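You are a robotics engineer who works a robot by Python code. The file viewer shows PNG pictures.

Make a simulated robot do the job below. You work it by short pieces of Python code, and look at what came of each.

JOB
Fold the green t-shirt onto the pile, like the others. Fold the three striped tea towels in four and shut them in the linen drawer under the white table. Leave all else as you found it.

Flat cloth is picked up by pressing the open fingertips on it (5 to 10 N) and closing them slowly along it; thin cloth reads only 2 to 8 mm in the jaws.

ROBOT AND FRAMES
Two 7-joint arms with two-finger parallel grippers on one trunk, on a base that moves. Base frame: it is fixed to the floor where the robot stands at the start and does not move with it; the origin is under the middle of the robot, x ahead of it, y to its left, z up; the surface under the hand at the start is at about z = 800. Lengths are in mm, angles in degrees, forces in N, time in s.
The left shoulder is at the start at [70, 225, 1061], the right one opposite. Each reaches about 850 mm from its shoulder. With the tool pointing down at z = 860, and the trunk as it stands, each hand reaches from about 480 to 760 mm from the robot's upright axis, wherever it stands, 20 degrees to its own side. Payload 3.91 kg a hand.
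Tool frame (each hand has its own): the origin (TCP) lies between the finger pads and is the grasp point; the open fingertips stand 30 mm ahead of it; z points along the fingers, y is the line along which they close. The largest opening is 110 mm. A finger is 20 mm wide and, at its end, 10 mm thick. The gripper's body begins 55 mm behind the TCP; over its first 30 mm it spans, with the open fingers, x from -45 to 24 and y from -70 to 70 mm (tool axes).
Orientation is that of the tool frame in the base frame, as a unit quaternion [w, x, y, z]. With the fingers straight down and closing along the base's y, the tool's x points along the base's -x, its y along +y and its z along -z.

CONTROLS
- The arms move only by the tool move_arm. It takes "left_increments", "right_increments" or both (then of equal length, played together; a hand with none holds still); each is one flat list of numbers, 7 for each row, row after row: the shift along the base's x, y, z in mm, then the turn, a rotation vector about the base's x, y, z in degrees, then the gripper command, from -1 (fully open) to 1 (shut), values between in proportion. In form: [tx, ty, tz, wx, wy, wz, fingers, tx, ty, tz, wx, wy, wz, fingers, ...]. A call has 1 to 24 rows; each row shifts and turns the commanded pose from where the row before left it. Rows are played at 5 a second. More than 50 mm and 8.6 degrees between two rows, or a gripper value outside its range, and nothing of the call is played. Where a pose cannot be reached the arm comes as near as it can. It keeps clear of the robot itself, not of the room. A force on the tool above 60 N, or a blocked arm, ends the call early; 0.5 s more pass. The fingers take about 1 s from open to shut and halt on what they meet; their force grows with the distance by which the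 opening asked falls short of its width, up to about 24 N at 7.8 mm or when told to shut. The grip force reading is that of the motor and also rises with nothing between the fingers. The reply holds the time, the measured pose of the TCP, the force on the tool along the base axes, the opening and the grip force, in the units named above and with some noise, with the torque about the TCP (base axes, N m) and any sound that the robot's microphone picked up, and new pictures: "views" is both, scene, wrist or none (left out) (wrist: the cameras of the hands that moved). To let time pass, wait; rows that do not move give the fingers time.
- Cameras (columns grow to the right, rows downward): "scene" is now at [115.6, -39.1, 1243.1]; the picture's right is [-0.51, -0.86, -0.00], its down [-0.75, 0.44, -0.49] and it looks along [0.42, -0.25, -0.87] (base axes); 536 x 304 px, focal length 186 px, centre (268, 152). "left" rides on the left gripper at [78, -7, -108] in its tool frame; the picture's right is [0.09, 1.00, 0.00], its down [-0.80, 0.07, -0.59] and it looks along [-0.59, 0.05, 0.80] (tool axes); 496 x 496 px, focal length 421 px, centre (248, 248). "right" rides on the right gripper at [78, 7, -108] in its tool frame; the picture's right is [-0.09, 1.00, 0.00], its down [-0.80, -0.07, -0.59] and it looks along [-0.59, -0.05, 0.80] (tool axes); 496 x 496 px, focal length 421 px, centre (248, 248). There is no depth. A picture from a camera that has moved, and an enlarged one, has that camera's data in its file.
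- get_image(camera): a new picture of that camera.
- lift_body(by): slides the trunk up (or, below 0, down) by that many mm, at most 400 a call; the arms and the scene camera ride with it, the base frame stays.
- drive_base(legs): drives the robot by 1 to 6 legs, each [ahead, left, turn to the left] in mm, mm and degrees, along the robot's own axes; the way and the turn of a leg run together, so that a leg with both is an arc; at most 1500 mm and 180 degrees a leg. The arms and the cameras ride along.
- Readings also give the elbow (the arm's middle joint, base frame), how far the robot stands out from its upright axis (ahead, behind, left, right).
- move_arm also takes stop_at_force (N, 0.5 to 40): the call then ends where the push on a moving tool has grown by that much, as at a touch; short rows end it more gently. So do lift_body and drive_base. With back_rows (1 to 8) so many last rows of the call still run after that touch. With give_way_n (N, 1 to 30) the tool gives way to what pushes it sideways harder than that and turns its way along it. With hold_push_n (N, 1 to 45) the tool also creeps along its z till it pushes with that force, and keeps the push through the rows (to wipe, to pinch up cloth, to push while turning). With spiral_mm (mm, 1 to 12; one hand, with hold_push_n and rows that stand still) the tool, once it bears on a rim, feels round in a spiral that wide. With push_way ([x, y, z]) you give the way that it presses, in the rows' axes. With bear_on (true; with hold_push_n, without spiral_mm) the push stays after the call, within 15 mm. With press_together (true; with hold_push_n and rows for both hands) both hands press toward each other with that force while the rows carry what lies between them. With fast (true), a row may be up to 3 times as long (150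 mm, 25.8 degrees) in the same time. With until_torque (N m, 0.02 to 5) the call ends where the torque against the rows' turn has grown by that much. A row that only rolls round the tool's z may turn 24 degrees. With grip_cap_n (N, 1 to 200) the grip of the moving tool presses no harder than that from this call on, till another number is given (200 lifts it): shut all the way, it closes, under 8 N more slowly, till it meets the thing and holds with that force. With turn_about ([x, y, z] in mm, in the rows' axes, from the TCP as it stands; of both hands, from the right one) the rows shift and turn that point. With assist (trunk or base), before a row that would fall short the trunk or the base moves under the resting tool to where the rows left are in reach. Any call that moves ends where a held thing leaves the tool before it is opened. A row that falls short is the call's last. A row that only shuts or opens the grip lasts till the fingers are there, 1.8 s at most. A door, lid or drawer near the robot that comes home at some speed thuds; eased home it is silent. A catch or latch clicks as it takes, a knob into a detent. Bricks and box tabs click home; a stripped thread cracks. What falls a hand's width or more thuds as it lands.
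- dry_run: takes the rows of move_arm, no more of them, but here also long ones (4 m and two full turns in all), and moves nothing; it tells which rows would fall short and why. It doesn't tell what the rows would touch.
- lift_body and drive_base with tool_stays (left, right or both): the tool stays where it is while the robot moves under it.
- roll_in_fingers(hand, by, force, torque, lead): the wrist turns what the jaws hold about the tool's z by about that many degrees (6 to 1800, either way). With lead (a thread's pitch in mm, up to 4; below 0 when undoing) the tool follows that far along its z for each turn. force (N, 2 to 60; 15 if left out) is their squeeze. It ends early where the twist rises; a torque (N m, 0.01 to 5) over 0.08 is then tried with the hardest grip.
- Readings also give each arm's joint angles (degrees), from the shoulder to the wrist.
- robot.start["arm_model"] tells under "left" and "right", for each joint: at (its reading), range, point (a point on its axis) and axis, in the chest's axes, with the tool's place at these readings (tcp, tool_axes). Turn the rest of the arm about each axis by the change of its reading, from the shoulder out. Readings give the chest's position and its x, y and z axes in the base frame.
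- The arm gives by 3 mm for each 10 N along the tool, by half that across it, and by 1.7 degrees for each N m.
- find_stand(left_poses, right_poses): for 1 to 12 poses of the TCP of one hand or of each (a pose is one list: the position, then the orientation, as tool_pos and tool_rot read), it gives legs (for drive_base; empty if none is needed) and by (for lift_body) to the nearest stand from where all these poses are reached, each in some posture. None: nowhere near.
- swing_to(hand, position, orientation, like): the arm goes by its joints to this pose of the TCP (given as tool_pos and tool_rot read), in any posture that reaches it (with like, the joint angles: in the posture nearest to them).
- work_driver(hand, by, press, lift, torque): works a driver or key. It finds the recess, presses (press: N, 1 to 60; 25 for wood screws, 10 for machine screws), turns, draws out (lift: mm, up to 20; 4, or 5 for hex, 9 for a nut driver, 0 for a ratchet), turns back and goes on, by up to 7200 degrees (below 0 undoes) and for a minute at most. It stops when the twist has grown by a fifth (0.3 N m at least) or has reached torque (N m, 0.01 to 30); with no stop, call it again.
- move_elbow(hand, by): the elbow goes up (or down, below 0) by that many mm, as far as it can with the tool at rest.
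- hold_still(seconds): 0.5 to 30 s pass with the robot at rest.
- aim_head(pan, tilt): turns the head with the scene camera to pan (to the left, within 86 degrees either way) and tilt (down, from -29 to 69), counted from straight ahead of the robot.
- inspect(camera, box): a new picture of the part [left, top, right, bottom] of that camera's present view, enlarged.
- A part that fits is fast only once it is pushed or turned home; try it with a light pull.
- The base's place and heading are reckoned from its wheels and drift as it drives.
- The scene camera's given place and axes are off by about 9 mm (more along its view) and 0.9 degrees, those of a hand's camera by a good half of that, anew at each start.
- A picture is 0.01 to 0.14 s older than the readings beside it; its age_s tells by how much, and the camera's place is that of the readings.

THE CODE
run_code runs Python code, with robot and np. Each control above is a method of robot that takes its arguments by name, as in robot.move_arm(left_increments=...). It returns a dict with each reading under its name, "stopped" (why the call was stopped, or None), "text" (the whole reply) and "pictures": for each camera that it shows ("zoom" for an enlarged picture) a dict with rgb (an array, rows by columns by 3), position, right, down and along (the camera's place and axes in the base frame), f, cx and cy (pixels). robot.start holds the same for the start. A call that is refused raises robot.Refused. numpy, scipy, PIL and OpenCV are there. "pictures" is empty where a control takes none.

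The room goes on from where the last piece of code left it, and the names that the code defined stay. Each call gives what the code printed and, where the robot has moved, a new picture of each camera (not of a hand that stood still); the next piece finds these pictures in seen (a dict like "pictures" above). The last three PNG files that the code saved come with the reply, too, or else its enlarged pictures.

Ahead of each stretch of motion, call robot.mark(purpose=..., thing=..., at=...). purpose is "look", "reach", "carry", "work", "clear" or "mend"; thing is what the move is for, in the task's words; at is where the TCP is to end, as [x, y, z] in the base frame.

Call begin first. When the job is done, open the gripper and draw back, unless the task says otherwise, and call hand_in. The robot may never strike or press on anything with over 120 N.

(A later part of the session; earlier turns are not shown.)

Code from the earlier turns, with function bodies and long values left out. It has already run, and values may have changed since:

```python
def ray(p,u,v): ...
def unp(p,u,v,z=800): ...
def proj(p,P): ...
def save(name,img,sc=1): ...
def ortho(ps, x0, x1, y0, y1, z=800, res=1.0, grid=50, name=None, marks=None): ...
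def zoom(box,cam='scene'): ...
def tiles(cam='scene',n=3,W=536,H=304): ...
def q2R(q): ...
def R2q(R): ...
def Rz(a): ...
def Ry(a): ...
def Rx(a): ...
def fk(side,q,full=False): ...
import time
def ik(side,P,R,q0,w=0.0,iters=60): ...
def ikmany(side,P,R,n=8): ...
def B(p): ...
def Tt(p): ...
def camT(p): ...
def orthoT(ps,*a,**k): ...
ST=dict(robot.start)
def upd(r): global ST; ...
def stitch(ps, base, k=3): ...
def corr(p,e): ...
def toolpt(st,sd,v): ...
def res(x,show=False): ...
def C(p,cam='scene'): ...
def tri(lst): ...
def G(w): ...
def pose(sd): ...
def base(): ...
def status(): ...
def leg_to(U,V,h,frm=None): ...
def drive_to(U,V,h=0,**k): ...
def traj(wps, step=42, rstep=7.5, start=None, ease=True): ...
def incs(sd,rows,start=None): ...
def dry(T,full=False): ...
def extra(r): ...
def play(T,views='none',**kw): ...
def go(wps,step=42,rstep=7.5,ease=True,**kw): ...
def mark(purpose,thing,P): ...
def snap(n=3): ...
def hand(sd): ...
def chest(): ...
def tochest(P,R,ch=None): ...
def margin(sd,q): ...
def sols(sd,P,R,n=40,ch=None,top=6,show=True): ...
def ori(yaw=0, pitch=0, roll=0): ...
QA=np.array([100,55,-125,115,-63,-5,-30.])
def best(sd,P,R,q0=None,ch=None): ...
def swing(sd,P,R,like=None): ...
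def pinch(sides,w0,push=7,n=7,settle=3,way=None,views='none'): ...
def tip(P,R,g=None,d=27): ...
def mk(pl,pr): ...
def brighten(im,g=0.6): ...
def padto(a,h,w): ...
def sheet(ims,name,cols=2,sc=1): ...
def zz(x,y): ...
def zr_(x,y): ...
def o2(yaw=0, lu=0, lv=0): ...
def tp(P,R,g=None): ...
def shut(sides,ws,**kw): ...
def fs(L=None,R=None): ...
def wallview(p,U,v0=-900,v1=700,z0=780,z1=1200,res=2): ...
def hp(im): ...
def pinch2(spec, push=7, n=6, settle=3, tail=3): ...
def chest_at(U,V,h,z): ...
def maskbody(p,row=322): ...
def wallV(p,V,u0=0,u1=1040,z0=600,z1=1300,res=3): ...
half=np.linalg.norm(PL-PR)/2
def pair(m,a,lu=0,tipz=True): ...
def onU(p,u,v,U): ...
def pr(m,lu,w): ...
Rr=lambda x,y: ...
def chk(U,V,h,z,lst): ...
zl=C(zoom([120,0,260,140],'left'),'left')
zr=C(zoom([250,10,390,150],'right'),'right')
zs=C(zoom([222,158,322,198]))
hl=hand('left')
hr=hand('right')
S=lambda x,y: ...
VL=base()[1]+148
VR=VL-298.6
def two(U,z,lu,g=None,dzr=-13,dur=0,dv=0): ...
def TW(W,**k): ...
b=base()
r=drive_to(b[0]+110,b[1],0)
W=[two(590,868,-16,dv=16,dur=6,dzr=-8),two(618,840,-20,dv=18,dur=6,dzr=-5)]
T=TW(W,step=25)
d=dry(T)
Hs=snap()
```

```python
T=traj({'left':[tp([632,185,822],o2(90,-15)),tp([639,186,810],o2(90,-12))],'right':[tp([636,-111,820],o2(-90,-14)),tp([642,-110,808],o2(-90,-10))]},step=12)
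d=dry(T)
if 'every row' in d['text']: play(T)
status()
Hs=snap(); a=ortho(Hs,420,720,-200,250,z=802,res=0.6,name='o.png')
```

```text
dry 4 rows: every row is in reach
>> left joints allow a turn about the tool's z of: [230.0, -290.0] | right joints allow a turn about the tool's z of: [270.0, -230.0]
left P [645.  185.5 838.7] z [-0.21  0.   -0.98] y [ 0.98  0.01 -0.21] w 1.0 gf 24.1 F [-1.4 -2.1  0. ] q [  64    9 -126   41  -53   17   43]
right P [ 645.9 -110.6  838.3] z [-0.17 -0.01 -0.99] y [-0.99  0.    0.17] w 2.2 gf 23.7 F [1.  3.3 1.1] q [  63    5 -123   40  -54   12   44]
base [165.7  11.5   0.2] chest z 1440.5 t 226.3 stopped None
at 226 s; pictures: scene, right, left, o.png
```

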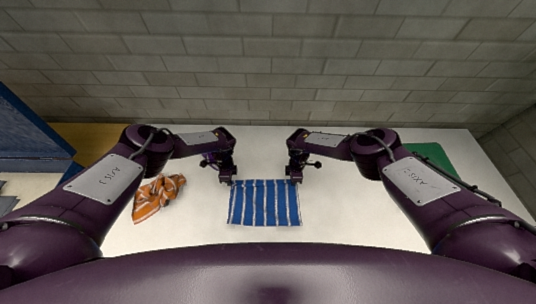

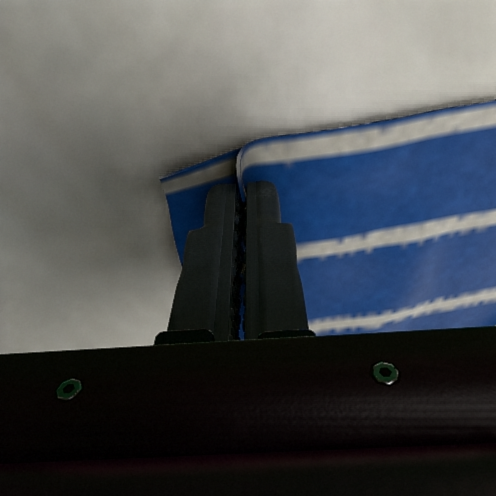

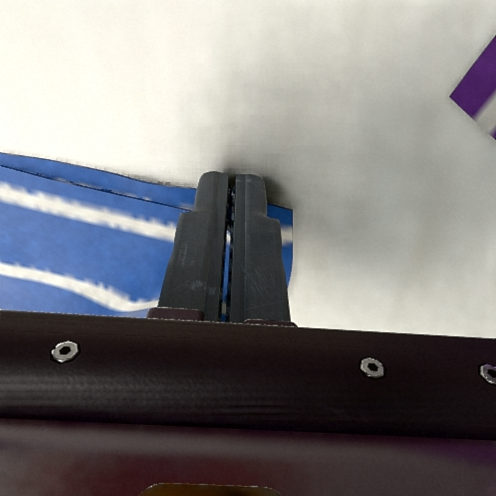

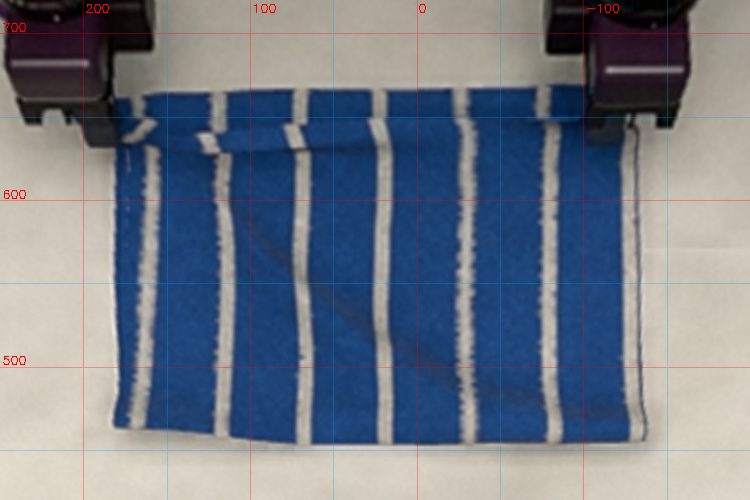

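```python
mark('clear','blue striped tea towel',[640,185,910])
T={'left':[tp([640,186,810],o2(90,-11),G(20)),tp([646,186,810],o2(90,-9),G(26)),tp([658,186,812],o2(90,-5),G(30)),tp([668,186,825],o2(90,-2),G(32)),tp([665,186,855],o2(84,0),G(34)),tp([645,186,885],o2(77,0),G(34))],
   'right':[tp([643,-110,808],o2(-90,-9),G(20)),tp([649,-110,809],o2(-90,-7),G(26)),tp([661,-110,812],o2(-90,-4),G(30)),tp([672,-110,825],o2(-90,-1),G(32)),tp([672,-110,855],o2(-84,0),G(34)),tp([660,-105,885],o2(-77,0),G(34))]}
d=dry(T)
if 'every row' in d['text']: play(T)
status()
Hs=snap(); a=ortho(Hs,420,720,-200,250,z=802,res=0.6,name='o.png')
def bestq(sd,P,R,ch):
    p,r=tochest(P,R,ch); bq=None
    for s in [QA,QA+[-30,-25,0,-20,10,-20,0],QA+[-10,-45,0,-60,0,20,0]]:
        s=s.copy(); s[6]=0; q,ok=ik(sd,p,r,s,iters=30)
        if ok and q[2]<-50:
            m=min(margin(sd,q),q[3]-20)
            if bq is None or m>bq: bq=m
    return -50 if bq is None else bq
def search(poses,Us,Vs,hs,zs,top=6):
    out=[]
    for U in Us:
        for V in Vs:
            for h in hs:
                for z in zs:
                    ch=chest_at(U,V,h,z); m=99
                    for sd,(P,R,_) in poses:
                        m=min(m,bestq(sd,P,R,ch))
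                        if m<0: break
                    out.append((round(float(m),1),U,V,h,z))
    out.sort(reverse=True); print(out[:top]); return out
poses=[('right',tp([648,168,801],o2(0))),('left',tp([470,-112,808],o2(0,0,12))),('left',tp([470,168,801],o2(0))),('right',tp([648,-112,808],o2(0,0,12))),('left',tp([470,30,880],o2(0,0,5))),('right',tp([648,30,880],o2(0,0,5)))]
t0=time.time(); o=search(poses,[110,165],[11,-50,-110,-170],[0,15,30],[1300,1370,1440],top=12); print(time.time()-t0)
print([a for a in o if a[2]==11][:5])
```

```text
dry 6 rows: every row is in reach
>> left joints allow a turn about the tool's z of: [220.0, -150.0] | right joints allow a turn about the tool's z of: [300.0, -230.0]
left P [644.4 186.5 915.8] z [ 0.01 -0.   -1.  ] y [ 0.97 -0.23  0.01] w 34.9 gf 0.1 F [0.  0.7 0. ] q [  78   26 -124   78  -49   -4   41]
right P [ 659.5 -106.2  914.7] z [ 0.  0. -1.] y [-0.98 -0.22 -0.  ] w 32.3 gf 0.0 F [ 0.5  0.9 -1.7] q [  76   18 -122   71  -51   -2   44]
base [165.7  11.4   0.2] chest z 1439.6 t 228.1 stopped None
[(2.0, 165, -50, 30, 1300), (-0.3, 110, 11, 30, 1440), (-50.0, 165, 11, 30, 1440), (-50.0, 165, 11, 30, 1370), (-50.0, 165, 11, 30, 1300), (-50.0, 165, 11, 15, 1440), (-50.0, 165, 11, 15, 1370), (-50.0, 165, 11, 15, 1300), (-50.0, 165, 11, 0, 1440), (-50.0, 165, 11, 0, 1370), (-50.0, 165, 11, 0, 1300), (-50.0, 165, -50, 30, 1440)]
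1.8675048351287842
[(-0.3, 110, 11, 30, 1440), (-50.0, 165, 11, 30, 1440), (-50.0, 165, 11, 30, 1370), (-50.0, 165, 11, 30, 1300), (-50.0, 165, 11, 15, 1440)]
at 228 s; pictures: scene, right, left, o.png
```

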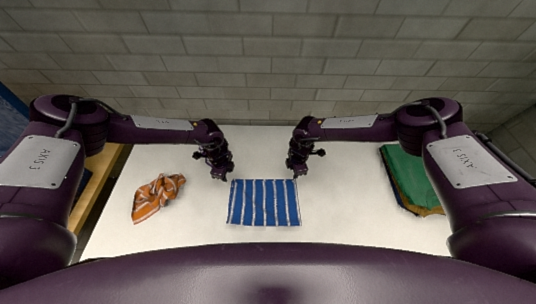

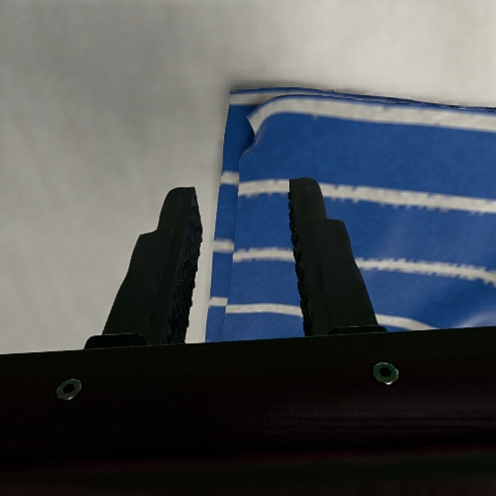

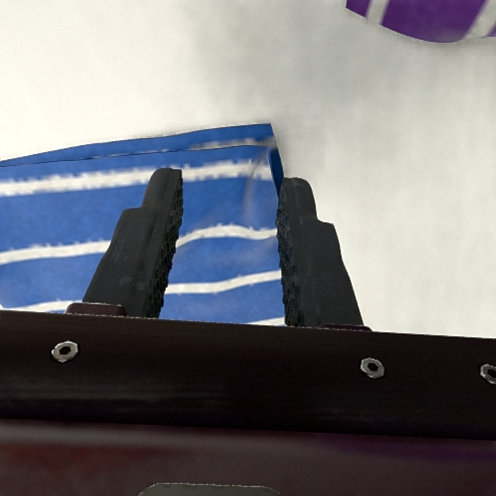

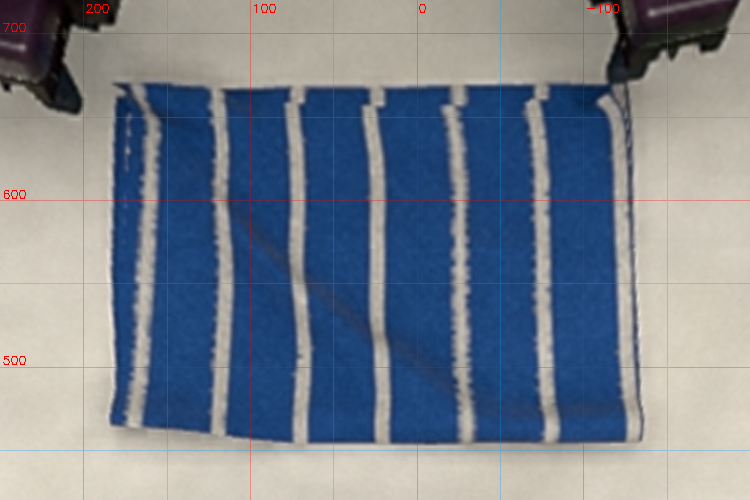

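```python
def fold_poses(near,far,Un,Uf,V0,V1):
    s=np.sign(V0-V1)
    return [(far,tp([Uf,V0,801],o2(0))),(near,tp([Un,V1,808],o2(0,0,10*s))),(near,tp([Un,V0,801],o2(0))),(far,tp([Uf,V1,808],o2(0,0,10*s))),(near,tp([Un,(V0+V1)/2,870],o2(0,0,5*s))),(far,tp([Uf,(V0+V1)/2,870],o2(0,0,5*s)))]
def bestq(sd,P,R,ch,ret=False):
    p,r=tochest(P,R,ch); bq=-50; qq=None
    for s in [[100,55,-125,115,-63,-5,0],[70,30,-125,95,-53,-25,0],[80,5,-125,55,-60,15,0],[75,-10,-110,90,-60,-10,0],[60,0,-90,80,-65,-30,0]]:
        q,ok=ik(sd,p,r,np.array(s,float),iters=30)
        if ok and q[2]<-50:
            m=min(margin(sd,q),q[3]-15)
            if m>bq: bq=m; qq=q
    return (bq,qq) if ret else bq
t0=time.time()
o=search(fold_poses('left','right',478,650,168,-108),[100,165],[-60,-120,-180,-240],[20,30,40,50],[1250,1320,1390],top=12); print(time.time()-t0)
U,V,h,z=o[0][1:]
for sd,(P,R,_) in fold_poses('left','right',478,650,168,-108): print(sd,P,bestq(sd,P,R,chest_at(U,V,h,z),True))
```

```text
[(2.0, 165, -60, 30, 1390), (2.0, 165, -60, 30, 1320), (2.0, 165, -120, 50, 1320), (2.0, 165, -120, 40, 1390), (2.0, 165, -120, 40, 1320), (2.0, 165, -180, 50, 1390), (2.0, 165, -180, 50, 1320), (-0.8, 165, -180, 40, 1320), (-50.0, 165, -60, 50, 1390), (-50.0, 165, -60, 50, 1320), (-50.0, 165, -60, 50, 1250), (-50.0, 165, -60, 40, 1390)]
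4.323257207870483
right [650. 168. 831.] (np.float64(16.271054695571785), array([  67.2,   -6.7, -128.2,   33.7,  -50.6,   13.5,   -6.8]))
left [ 478.  -113.2  837.5] (np.float64(2.0), array([  16.2,  -21. ,  -74. ,   52.1,  -24.7,  -83. , -111.4]))
left [478. 168. 831.] (np.float64(27.843955577814427), array([  62.7,   13.7, -112.3,   77. ,  -56.2,  -19.6,  -57.2]))
right [ 650.  -113.2  837.5] (np.float64(44.554449844495004), array([ 51.8,  58.8, -98.2,  89.8, -39.4, -12.5, -36.9]))
left [478.   27.4 899.9] (np.float64(11.623626087215436), array([  72.9,  -11.4, -119.1,   80.5,  -66.9,  -14.6,  -25.7]))
right [650.   27.4 899.9] (np.float64(28.905633015775052), array([  78. ,   34.3, -118.1,   86.8,  -49.7,   -7.2,   -8.1]))
at 228 s; pictures: none, as the robot has not moved
```

```python
mark('reach','blue striped tea towel',[478,170,832])
r=drive_to(165,-70,28); extra(r); status()
Hs=snap(); a=ortho(Hs,420,720,-200,250,z=802,res=0.6,name='o.png')
```

```text
left P [506.8 307.4 915.8] z [ 0.01  0.   -1.  ] y [0.97 0.26 0.01] w 34.9 gf 0.0 F [-0.1  0.2  0.1] q [  78   26 -124   78  -49   -4   41]
right P [657.   54.9 914.7] z [-0.  0. -1.] y [-0.76 -0.65  0.  ] w 32.3 gf 0.0 F [ 0.3 -0.7 -0.5] q [  76   18 -122   71  -51   -2   44]
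base [170.  -68.9  27.9] chest z 1439.6 t 229.9 stopped None
at 230 s; pictures: scene, right, left, o.png
```

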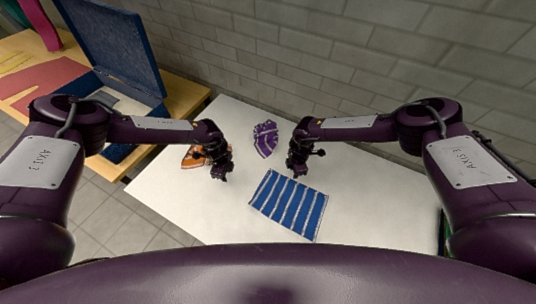

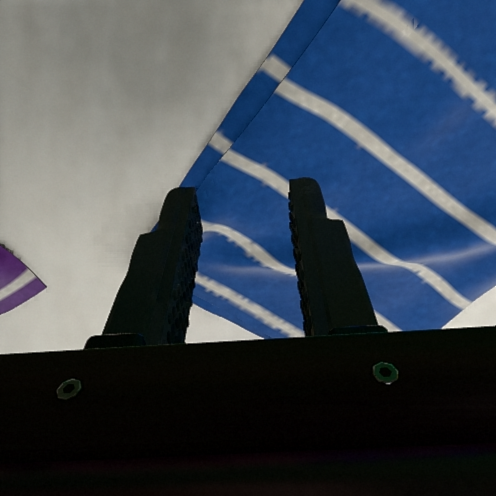

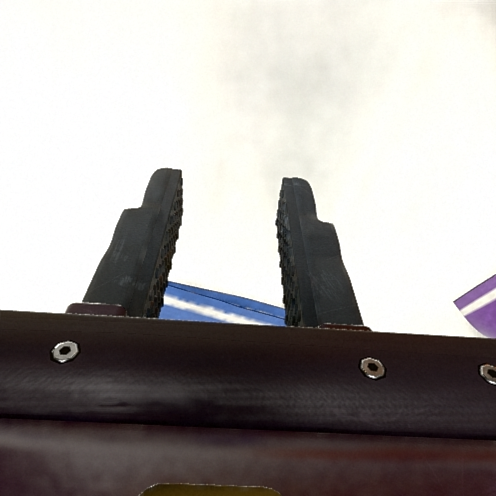

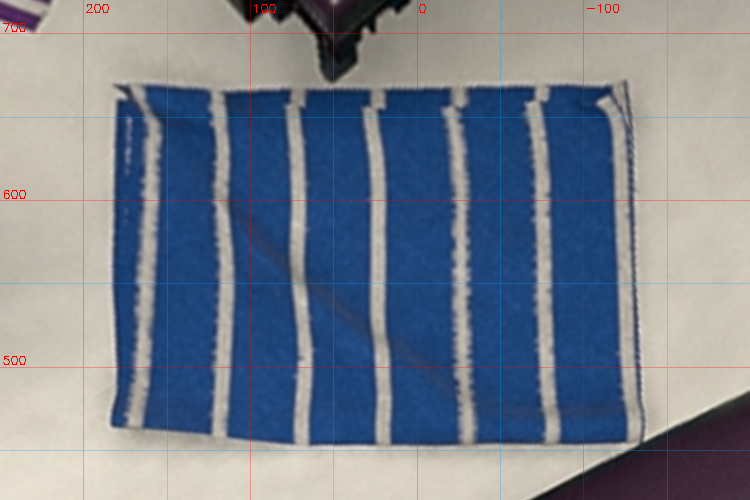

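```python
Re=o2(0,0,-4)
T=traj({'left':[tp([477,168,880],Re,G(38))],'right':[tp([651,166,880],Re,G(40))]},rstep=8.4)
d=dry(T)
if 'every row' in d['text']:
    play(T); upd(robot.lift_body(by=-60))
    T=traj({'left':[tp([477,168,803],Re)],'right':[tp([651,166,803],Re)]},step=10)
    d=dry(T)
    if 'every row' in d['text']:
        play(T); status(); a=hand('left'); b=hand('right')
        pinch2({'left':(38,[0,-14,0]),'right':(40,[0,-15,0])},push=6,n=5); status()
        sheet([brighten(a['rgb'][60:330,100:400],0.8),brighten(b['rgb'][60:330,100:400],0.6)],'s.png',sc=1.5)
```

```text
dry 14 rows: every row is in reach
>> left joints allow a turn about the tool's z of: [140.0, -360.0] | right joints allow a turn about the tool's z of: [290.0, -180.0]
dry 3 rows: every row is in reach
>> left joints allow a turn about the tool's z of: [130.0, -360.0] | right joints allow a turn about the tool's z of: [130.0, -110.0]
left P [476.4 169.4 832.9] z [-0.   -0.07 -1.  ] y [-0.   -1.    0.07] w 37.8 gf 0.1 F [-0.7  0.1  1.9] q [  73   17 -125   86  -46  -10  -50]
right P [651.1 168.9 832.5] z [-0.   -0.07 -1.  ] y [ 0.   -1.    0.07] w 38.4 gf 0.2 F [-0.8  1.1  0.2] q [ 48  -8 -44  23 -53 -58 -68]
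base [170.  -68.9  27.9] chest z 1379.7 t 238.9 stopped None
>> left joints allow a turn about the tool's z of: [140.0, -360.0] | right joints allow a turn about the tool's z of: [150.0, -180.0]
left P [478.1 155.8 831.6] z [ 0.01 -0.07 -1.  ] y [ 0.01 -1.    0.07] w 3.8 gf 24.1 F [1.2 1.9 5.9] q [  72   15 -124   85  -47  -11  -48]
right P [650.5 155.  833.5] z [-0.   -0.07 -1.  ] y [ 0.   -1.    0.07] w 3.2 gf 23.6 F [-2.6  0.4  5.9] q [ 46  -5 -45  29 -56 -58 -65]
base [170.  -68.9  27.9] chest z 1379.7 t 241.3 stopped None
tile 300 270
at 241 s; pictures: scene, right, left, s.png
```

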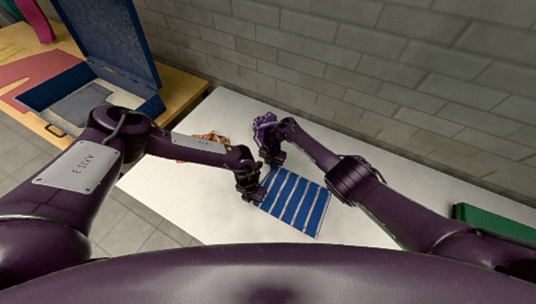

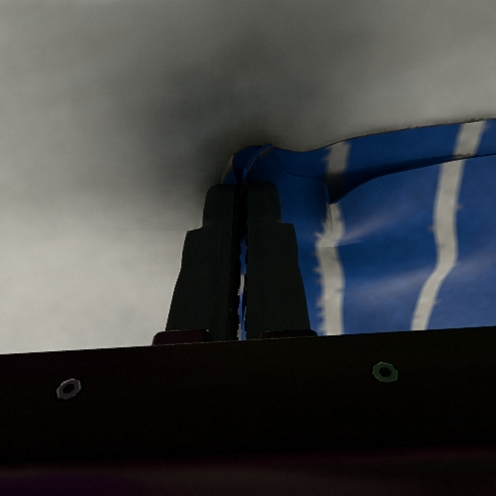

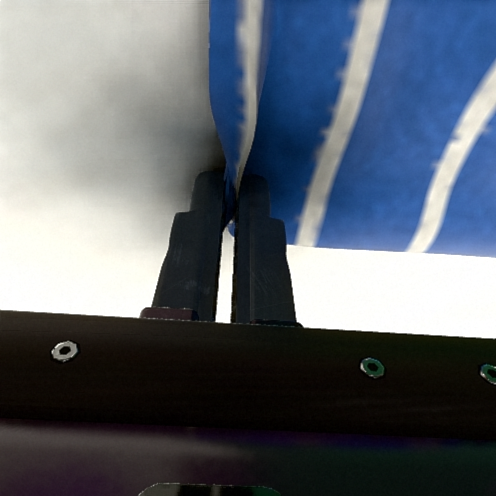

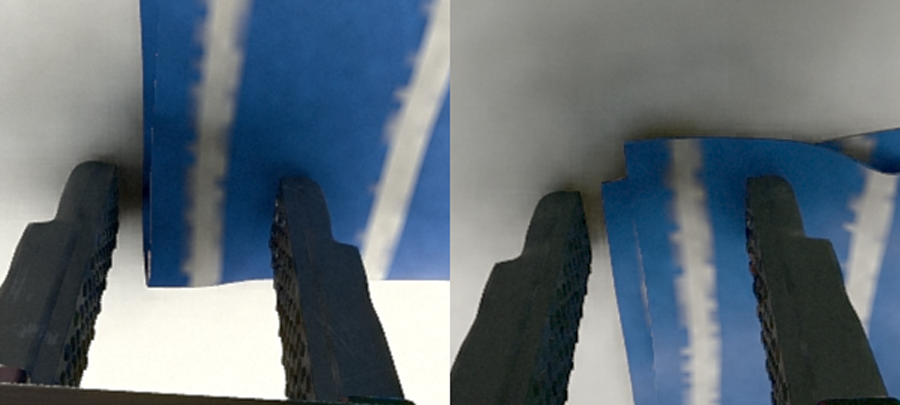

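```python
mark('work','blue striped tea towel',[472,-100,840])
T=traj({'left':[tp([477,142,832],o2(0,0,-1)),tp([475,100,868],o2(0,0,5))],'right':[tp([650,141,833],o2(0,0,-1)),tp([649,101,868],o2(0,0,5))]},step=28)
d=dry(T); play(T)
b=base(); r=drive_to(b[0],b[1]-125,b[2]); extra(r)
T=traj({'left':[tp([473,-60,852],o2(0,0,10)),tp([472,-85,828],o2(0,0,12))],'right':[tp([647,-56,852],o2(0,0,12)),tp([646,-80,828],o2(0,0,16))]},step=24)
d=dry(T)
if 'every row' in d['text']: play(T)
status()
Hs=snap(); a=ortho(Hs,420,720,-200,250,z=802,res=0.6,name='o.png')
```

```text
dry 5 rows: every row is in reach
>> left joints allow a turn about the tool's z of: [160.0, -210.0] | right joints allow a turn about the tool's z of: [300.0, -190.0]
off right [-0.8 -3.5 -3.1]
dry 5 rows: every row is in reach
>> left joints allow a turn about the tool's z of: [70.0, -210.0] | right joints allow a turn about the tool's z of: [180.0, -170.0]
left P [472.5 -90.  857.4] z [ 0.01  0.21 -0.98] y [ 0.   -0.98 -0.21] w 3.8 gf 24.3 F [4.9 2.6 0.9] q [  68  -12 -122   77  -70  -20  -24]
right P [645.6 -88.2 856.9] z [-0.    0.27 -0.96] y [ 0.   -0.96 -0.27] w 2.9 gf 24.3 F [-4.1  1.2  1.2] q [ 20  25 -33  79 -64 -45 -59]
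base [ 170.6 -191.7   28.3] chest z 1379.7 t 246.8 stopped None
at 247 s; pictures: scene, right, left, o.png
```

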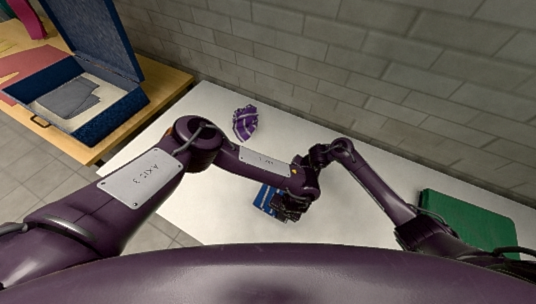

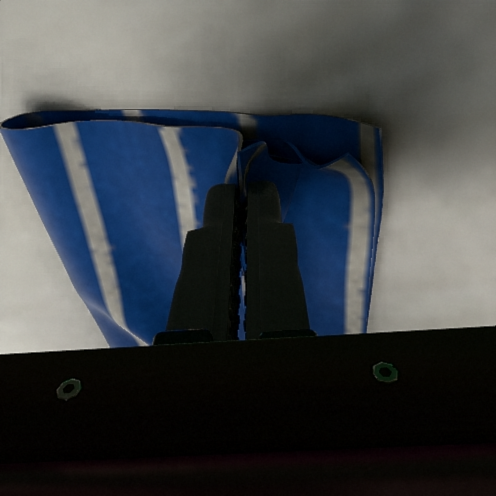

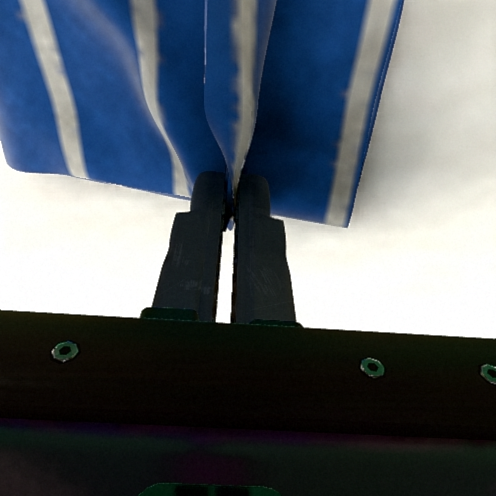

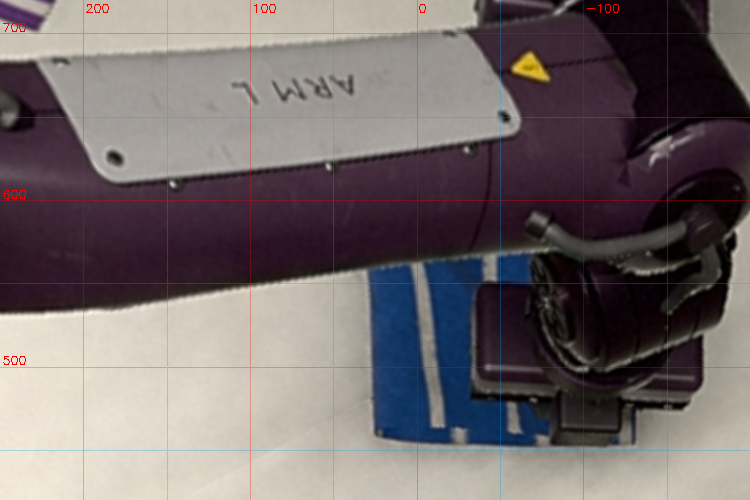

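```python
T=traj({'left':[tp([473,-99,811],o2(0,0,11))],'right':[tp([644,-95,811],o2(0,0,16))]},step=10)
d=dry(T); play(T)
T2={'left':[tp([473,-100,811],o2(0,0,10),G(20)),tp([473,-106,811],o2(0,0,8),G(26)),tp([473,-120,812],o2(0,0,6),G(30)),tp([473,-133,818],o2(0,0,4),G(34)),tp([473,-135,836],o2(0,0,4),G(42))],
   'right':[tp([644,-96,811],o2(0,0,15),G(20)),tp([644,-102,811],o2(0,0,12),G(26)),tp([644,-116,812],o2(0,0,8),G(30)),tp([644,-129,818],o2(0,0,5),G(34)),tp([644,-131,836],o2(0,0,4),G(42))]}
mark('clear','blue striped tea towel',[473,-135,866])
d=dry(T2)
if 'every row' in d['text']: play(T2)
status()
hl=hand('left'); hr=hand('right')
hr['rgb']=brighten(hr['rgb'],0.6)
_=ortho([maskbody(hr,330),maskbody(hl,315)],430,720,-200,40,z=804,res=0.45,grid=25,name='o.png')
```

```text
dry 4 rows: every row is in reach
>> left joints allow a turn about the tool's z of: [60.0, -360.0] | right joints allow a turn about the tool's z of: [180.0, -170.0]
dry 5 rows: every row is in reach
>> left joints allow a turn about the tool's z of: [90.0, -220.0] | right joints allow a turn about the tool's z of: [290.0, -140.0]
left P [ 472.4 -136.5  866.2] z [ 0.    0.07 -1.  ] y [ 0.   -1.   -0.07] w 41.9 gf 0.1 F [-0.7  2.  -1.2] q [  66  -11 -116   78  -68  -21  -27]
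right P [ 645.4 -133.   866.6] z [ 0.01  0.07 -1.  ] y [ 0.   -1.   -0.07] w 42.6 gf 0.0 F [ 0.7  0.6 -1.1] q [ 22  26 -33  80 -78 -54 -48]
base [ 170.6 -191.7   28.3] chest z 1379.2 t 250.0 stopped None
at 250 s; pictures: scene, right, left, o.png
```

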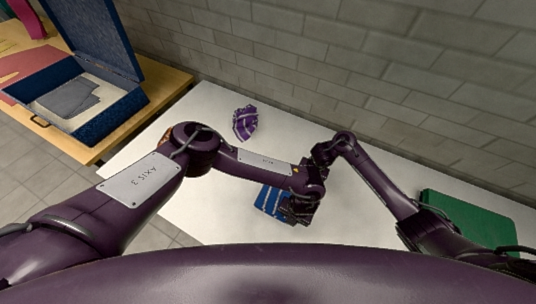

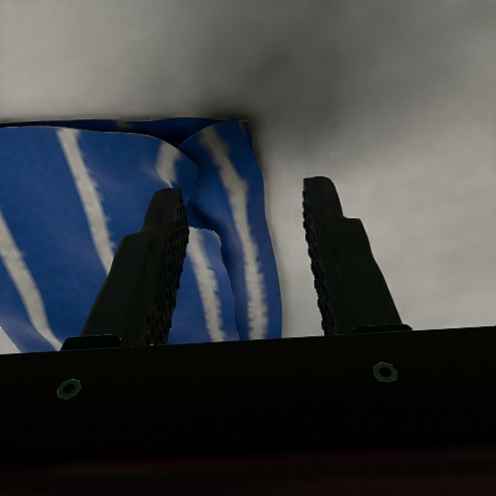

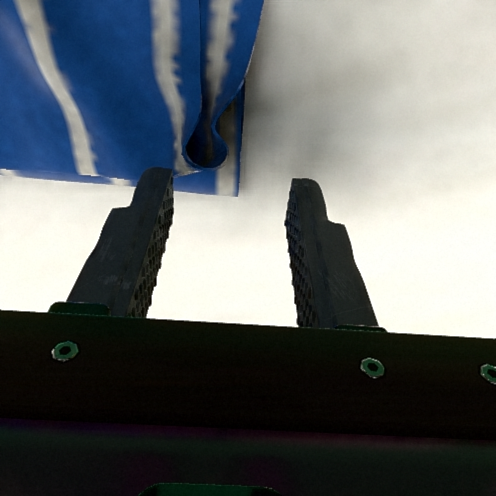

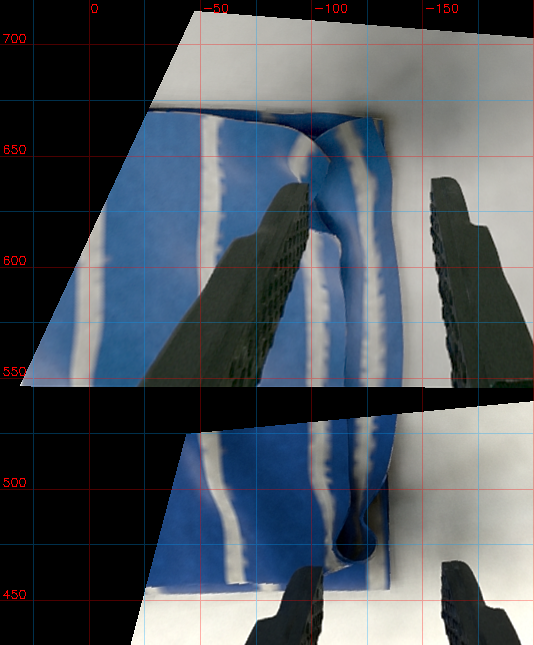

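```python
Re=o2(0,0,5)
mark('reach','blue striped tea towel',[476,-120,835])
T=traj({'left':[tp([476,-117,828],Re,G(48)),tp([476,-116,805],Re)],'right':[tp([648,-118,828],Re,G(48)),tp([648,-117,805],Re)]},step=14)
d=dry(T)
if 'every row' in d['text']:
    play(T); status(); a=hand('left'); b=hand('right')
    pinch2({'left':(48,[0,18,0]),'right':(48,[0,18,0])},push=7,n=6); status()
    sheet([brighten(a['rgb'][60:330,100:400],0.8),brighten(b['rgb'][60:330,100:400],0.6)],'s.png',sc=1.5)
```

```text
dry 5 rows: every row is in reach
>> left joints allow a turn about the tool's z of: [70.0, -360.0] | right joints allow a turn about the tool's z of: [240.0, -170.0]
left P [ 476.3 -119.   834.4] z [ 0.    0.08 -1.  ] y [ 0.   -1.   -0.08] w 48.0 gf 0.0 F [-1.2  1.1  0.4] q [  63  -10 -119   73  -64  -21  -31]
right P [ 647.  -119.2  834. ] z [-0.    0.08 -1.  ] y [ 0.   -1.   -0.08] w 47.4 gf 0.1 F [0.4 0.3 1.9] q [ 22  24 -35  73 -68 -53 -57]
base [ 170.6 -191.7   28.3] chest z 1380.0 t 251.5 stopped None
>> left joints allow a turn about the tool's z of: [90.0, -360.0] | right joints allow a turn about the tool's z of: [240.0, -180.0]
left P [ 476.  -102.8  832.6] z [ 0.    0.08 -1.  ] y [-0.01 -1.   -0.08] w 7.4 gf 5.3 F [ 0.1 -1.9  5.1] q [  64   -8 -120   74  -62  -21  -33]
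right P [ 647.5 -101.1  833.8] z [-0.01  0.09 -1.  ] y [-0.   -1.   -0.09] w 8.3 gf 6.9 F [-1.1 -1.   6.3] q [ 24  21 -36  70 -68 -53 -57]
base [ 170.6 -191.7   28.3] chest z 1380.0 t 254.1 stopped None
tile 300 270
at 254 s; pictures: scene, right, left, s.png
```

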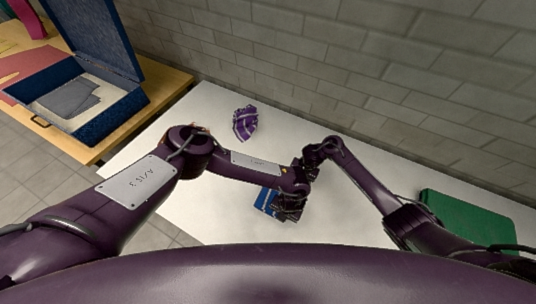

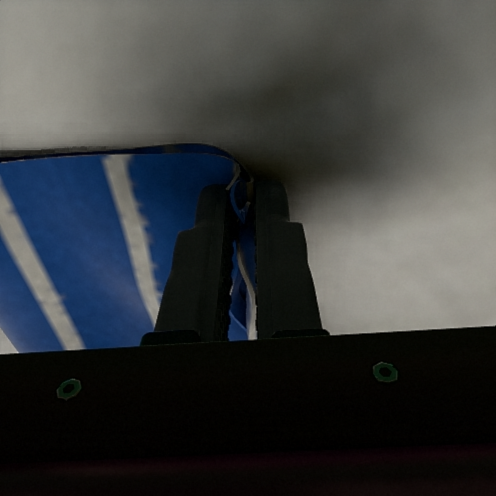

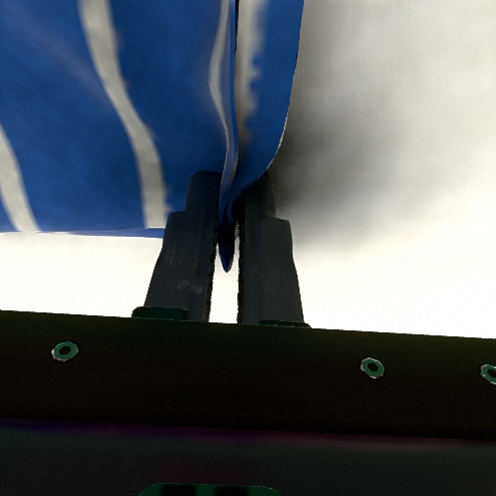

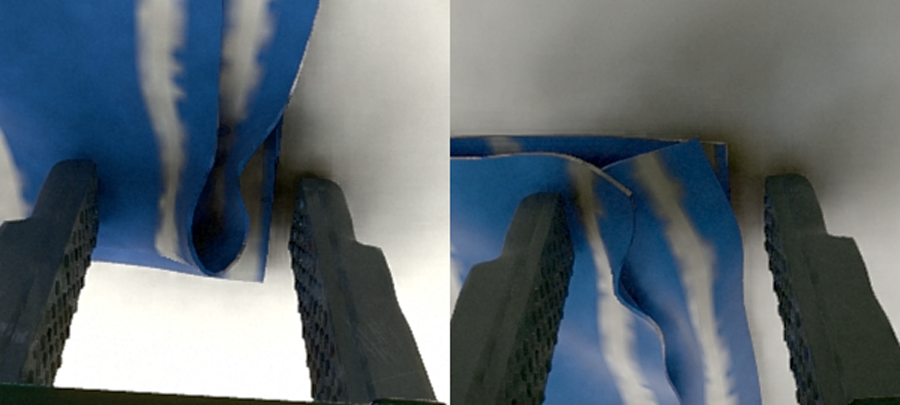

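```python
mark('carry','blue striped tea towel',[120,-729,700])
def getpair():
    global half
    PL,RL=pose('left'); PR,RR=pose('right'); tl=PL+30*RL[:,2]; tr=PR+30*RR[:,2]
    half=np.linalg.norm((tl-tr)[:2])/2
    return (tl+tr)/2, np.degrees(np.arctan2(*(tr-tl)[[1,0]]))
m0,a0=getpair(); b=base(); print(m0,a0,half)
m1=np.r_[b[:2]+440*np.array([np.cos(np.radians(b[2])),np.sin(np.radians(b[2]))]),985]; a1=b[2]-90
W=[pair(m0+[0,8,35],a0),pair(m0+[0,50,110],a0-8),pair((m0+m1)/2*[1,1,0]+[0,30,965],(a0+a1)/2),pair(m1,a1)]
T=TW(W,step=32); d=dry(T)
if 'every row' in d['text']: play(T)
status()
Hs=snap(); save('s.png',Hs['rgb'][250:760,500:1150],1.3)
```

```text
[561.7 -99.3 803.3] 0.6370652833379807 85.54046022568674
dry 13 rows: every row is in reach
>> left joints allow a turn about the tool's z of: [80.0, -280.0] | right joints allow a turn about the tool's z of: [100.0, -260.0]
left P [ 517.4   94.5 1012.1] z [ 0.  0. -1.] y [-0.88 -0.48 -0.  ] w 3.8 gf 24.5 F [-0.6  2.6 -1.1] q [  96   24 -118  101  -64    1 -104]
right P [ 597.4  -57.1 1012.5] z [-0.   -0.01 -1.  ] y [-0.88 -0.47  0.  ] w 4.5 gf 23.6 F [ 1.1  0.2 -0.3] q [ 82  27 -98  97 -79  -9  70]
base [ 170.6 -191.7   28.3] chest z 1379.9 t 258.1 stopped None
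at 260 s; pictures: scene, right, left, s.png
```

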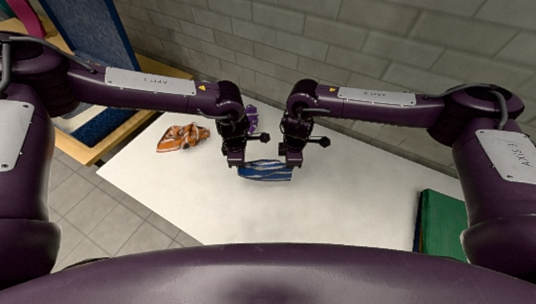

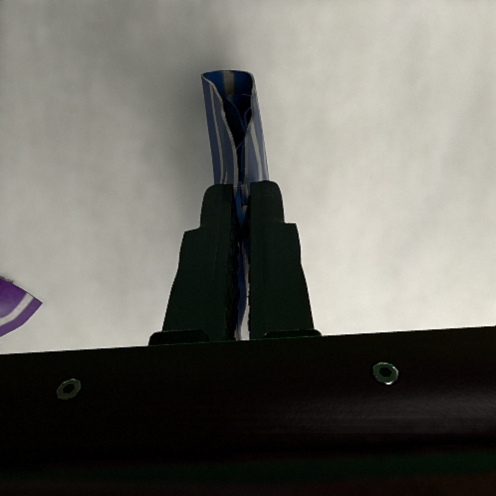

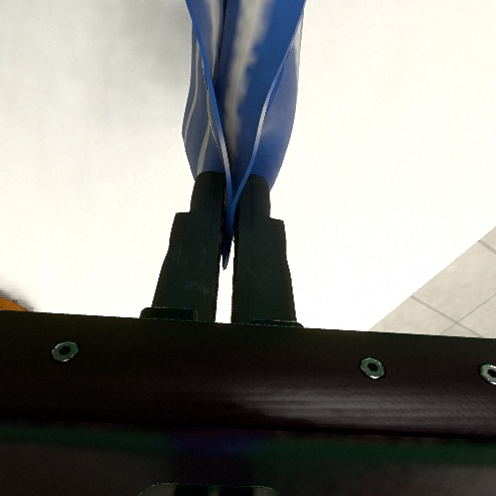

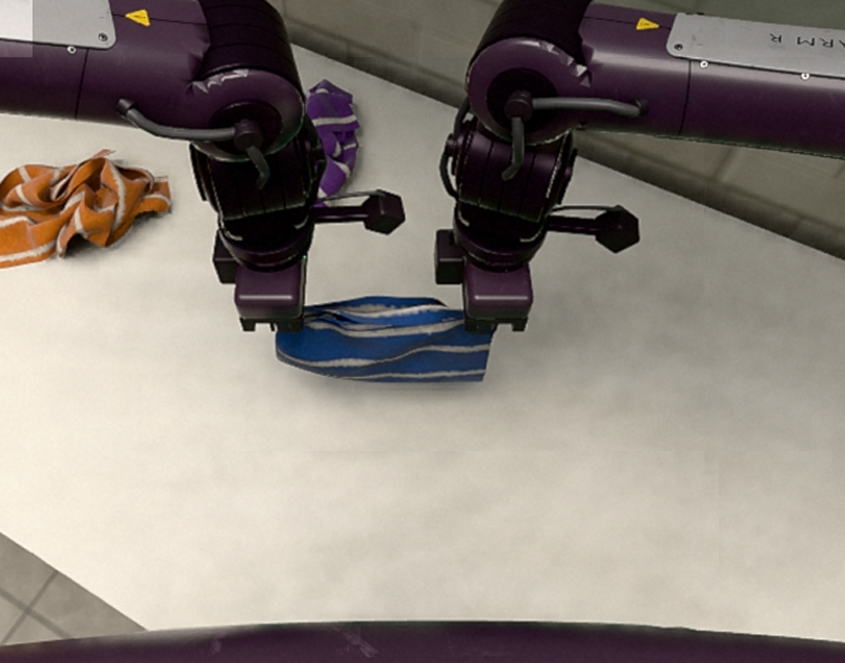

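```python
def drive_via(pts):
    legs=[]; frm=base()
    for p in pts: legs.append(leg_to(*p,frm=frm)); frm=np.array(p,float)
    r=upd(robot.drive_base(legs=legs)); extra(r); return r
drive_via([(-150,-290,8),(-290,-720,0)]); status(); print(ST['stands out'])
Hs=snap(); _=ortho(Hs,-150,400,-1100,-400,z=737,res=0.8,name='o.png')
```

```text
left P [ 139.5 -640.9 1011.4] z [ 0.  0. -1.] y [-1.    0.02  0.  ] w 3.8 gf 24.1 F [-1.3  0.8  1.4] q [  96   25 -118  101  -64    1 -104]
right P [ 134.7 -812.4 1012. ] z [-0.01 -0.   -1.  ] y [-1.    0.02  0.01] w 4.5 gf 24.3 F [ 1.4  0.5 -0.5] q [ 82  27 -98  97 -79  -9  70]
base [-305.9 -719.8   -1.8] chest z 1379.9 t 264.3 stopped None
[510.0, 260.0, 410.0, 410.0]
at 265 s; pictures: scene, right, left, o.png
```

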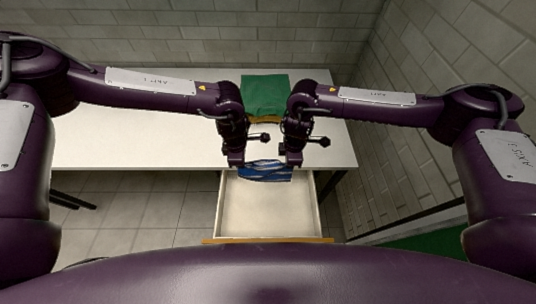

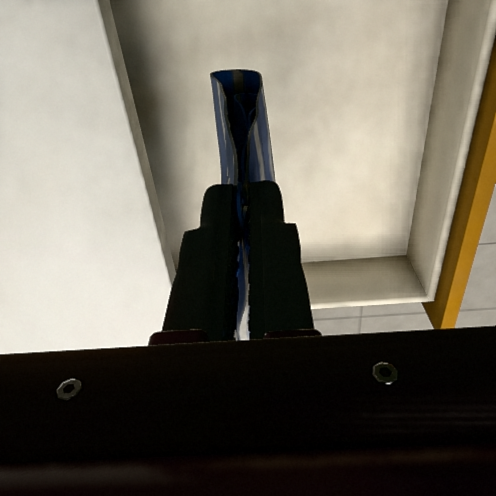

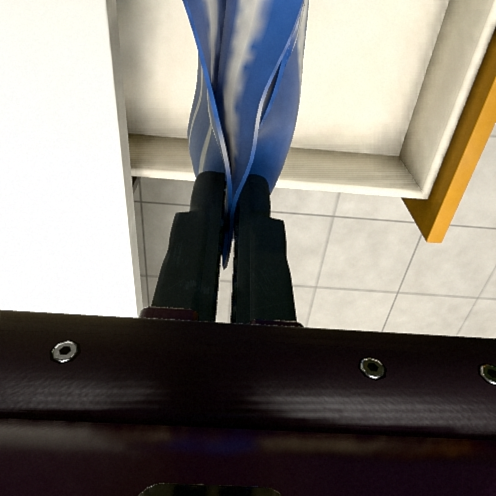

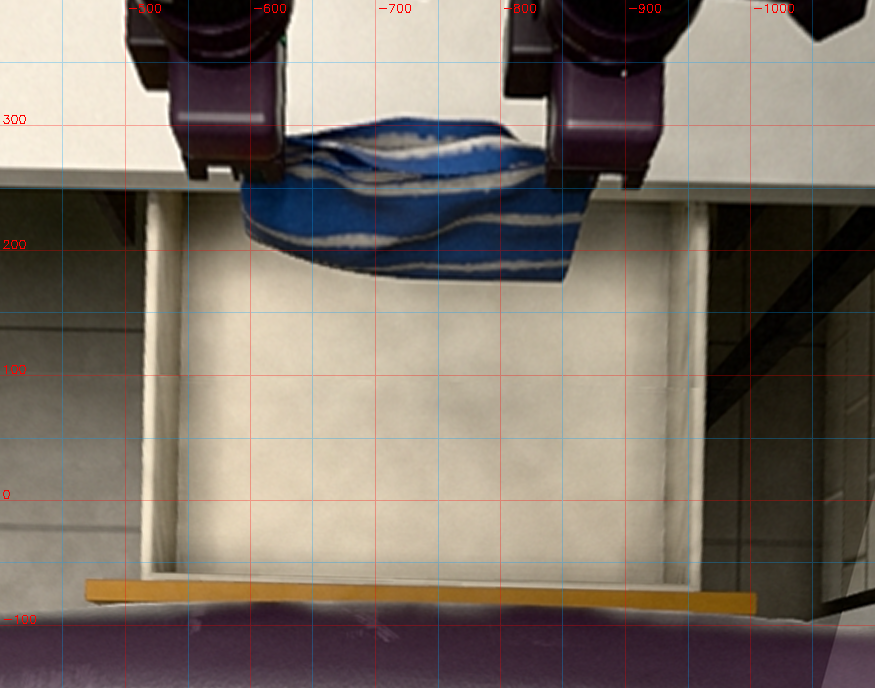

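```python
hl=hand('left'); hr=hand('right')
def zat(p,uv,P):
    d=ray(p,*uv); o=p['position']; t=((P[:2]-o[:2])@d[:2])/(d[:2]@d[:2]); return o+t*d
top,e=tri([(hl,(421,190)),(hr,(425,296))]); fl,e2=tri([(hl,(400,156)),(hr,(407,255))]); print(top,e,fl,e2)
t2=unp(hl,421,190,737); print(t2,zat(hl,(400,156),t2))
mark('carry','blue striped tea towel',[55,-652,690])
upd(robot.lift_body(by=-170))
m0,a0=getpair(); print(m0,a0)
ZF=652
W=[pair([u,-738,ZF+h],-91,lu) for u,h,lu in [(174,142,0),(172,122,0),(148,98,3),(105,58,8),(72,28,12),(60,18,14)]]
T=TW(W,step=20); d=dry(T)
```

```text
[ -53.7 -523.8  737.6] [1.0, 0.8] [ -56.8 -523.5  654.4] [0.4, 0.4]
[ -55.  -523.2  737. ] [ -56.3 -524.5  656.9]
[ 135.8 -728.3  813.1] -91.50464660844385
dry 13 rows: every row is in reach
at 267 s; pictures: scene, right, left
```

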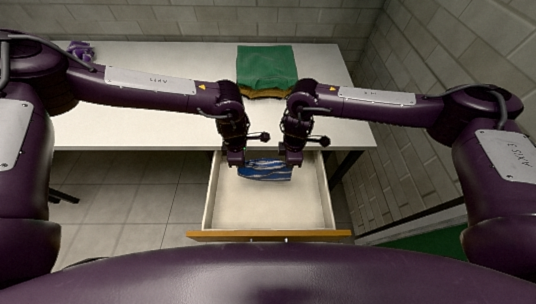

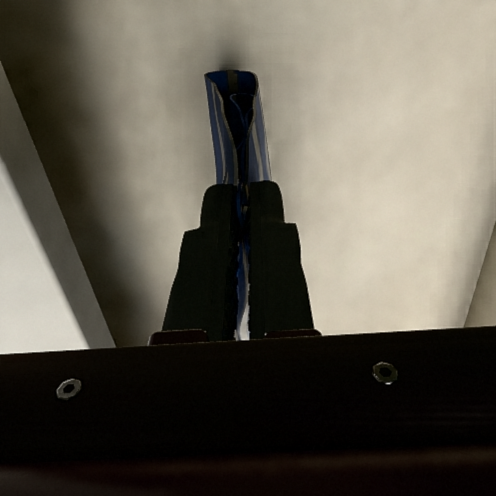

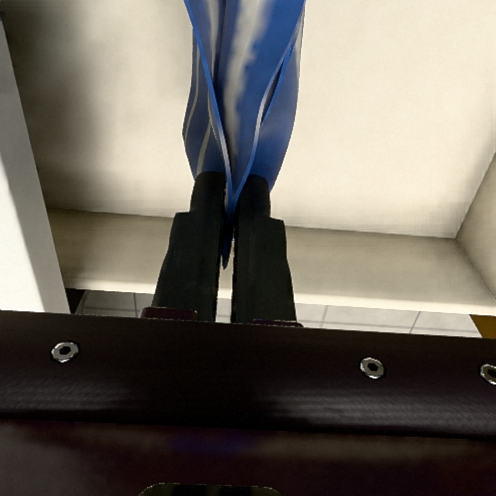

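```python
ZF=655
W=[pair([u,-738,ZF+h],-91,lu) for u,h,lu in [(176,140,0),(176,120,0),(152,96,3),(110,56,8),(78,26,13),(66,12,16)]]
T=TW(W,step=20); d=dry(T)
if 'every row' in d['text']: play(T)
status()
def prs(m,a,lu,w):
    p,q=pair(m,a,lu); return (p[0],p[1],G(w)),(q[0],q[1],G(w))
a=hand('left'); b=hand('right'); sheet([brighten(a['rgb'][0:330],0.8),brighten(b['rgb'][0:330],0.6)],'s.png')
```

```text
dry 13 rows: every row is in reach
>> left joints allow a turn about the tool's z of: [80.0, -360.0] | right joints allow a turn about the tool's z of: [290.0, -260.0]
left P [  59.4 -651.6  694.9] z [ 0.27  0.   -0.96] y [-0.96  0.02 -0.27] w 3.8 gf 24.2 F [-0.1  2.1  0.4] q [  75   20 -128  102  -47  -38 -102]
right P [  56.5 -824.3  695.3] z [ 0.28 -0.   -0.96] y [-0.96  0.02 -0.28] w 4.8 gf 24.1 F [-0.8  0.5  1.3] q [  66   30 -116  103  -48  -43   65]
base [-306.  -720.    -1.8] chest z 1209.9 t 270.8 stopped None
tile 496 330
at 271 s; pictures: scene, right, left, s.png
```

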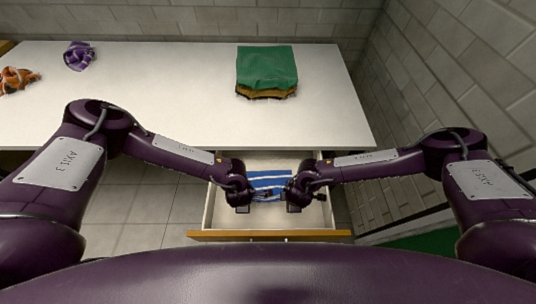

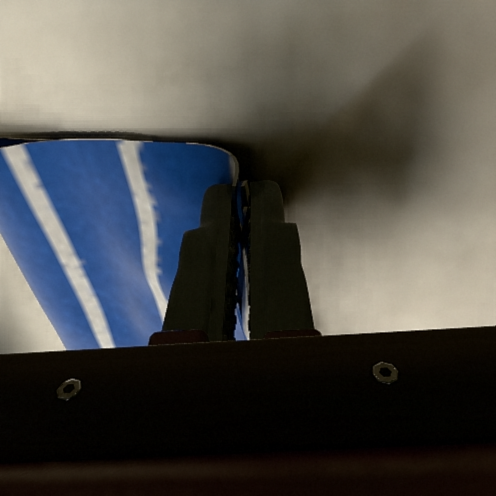

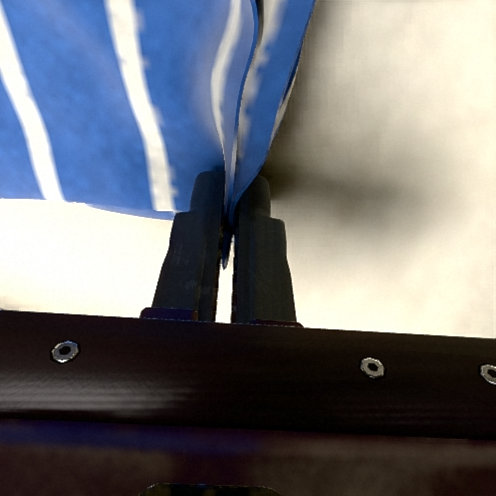

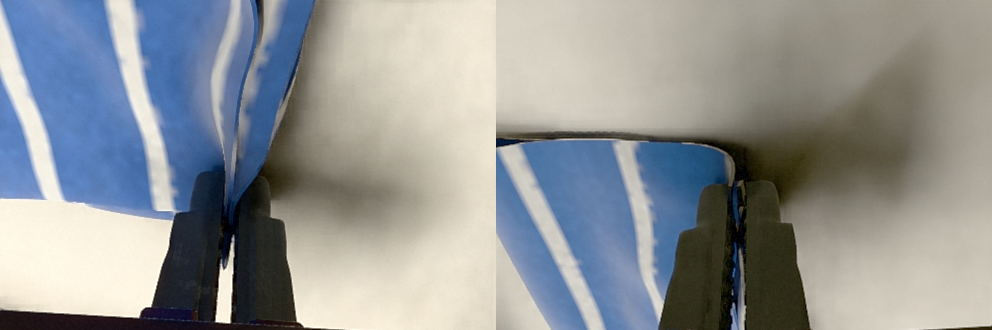

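```python
def pat(u0,v,z0,a=-91,thick=8,lean=16):
    # u0: where the jaws hold the edge; z0: the surface under the towel
    W=[prs([u0-4,v,z0+14],a,lean,22),prs([u0-10,v,z0+24],a,lean-4,30),prs([u0-22,v,z0+29],a,lean-9,30),prs([u0-34,v,z0+26],a,3,30),prs([u0-42,v,z0+16],a,0,30),prs([u0-44,v,z0+thick],a,0,30),prs([u0-44,v,z0+thick],a,0,30),prs([u0-43,v,z0+thick+18],a,0,30),prs([u0-30,v,z0+thick+55],a,0,30),prs([u0-12,v,z0+thick+98],a,0,30)]
    return {'left':[w[0] for w in W],'right':[w[1] for w in W]}
mark('clear','blue striped tea towel',[55,-652,790])
T=pat(66,-738,ZF,thick=7); d=dry(T)
if 'every row' in d['text']: play(T)
status()
z=zoom([200,140,345,240]); save('z.png',brighten(z['rgb'],0.8),2)
```

```text
dry 10 rows: every row is in reach
>> left joints allow a turn about the tool's z of: [90.0, -270.0] | right joints allow a turn about the tool's z of: [100.0, -260.0]
left P [  56.1 -651.9  790.5] z [ 0. -0. -1.] y [-1.    0.02 -0.  ] w 29.8 gf 0.0 F [ 0.2  0.5 -2. ] q [  86   26 -116  110  -64  -13  -98]
right P [  52.8 -823.2  790.3] z [-0.  0. -1.] y [-1.    0.02  0.  ] w 29.8 gf 0.2 F [0.5 1.  0.1] q [  75   32 -104  109  -73  -19   76]
base [-306.  -720.    -1.8] chest z 1209.2 t 273.3 stopped None
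at 273 s; pictures: scene, right, left, z.png
```

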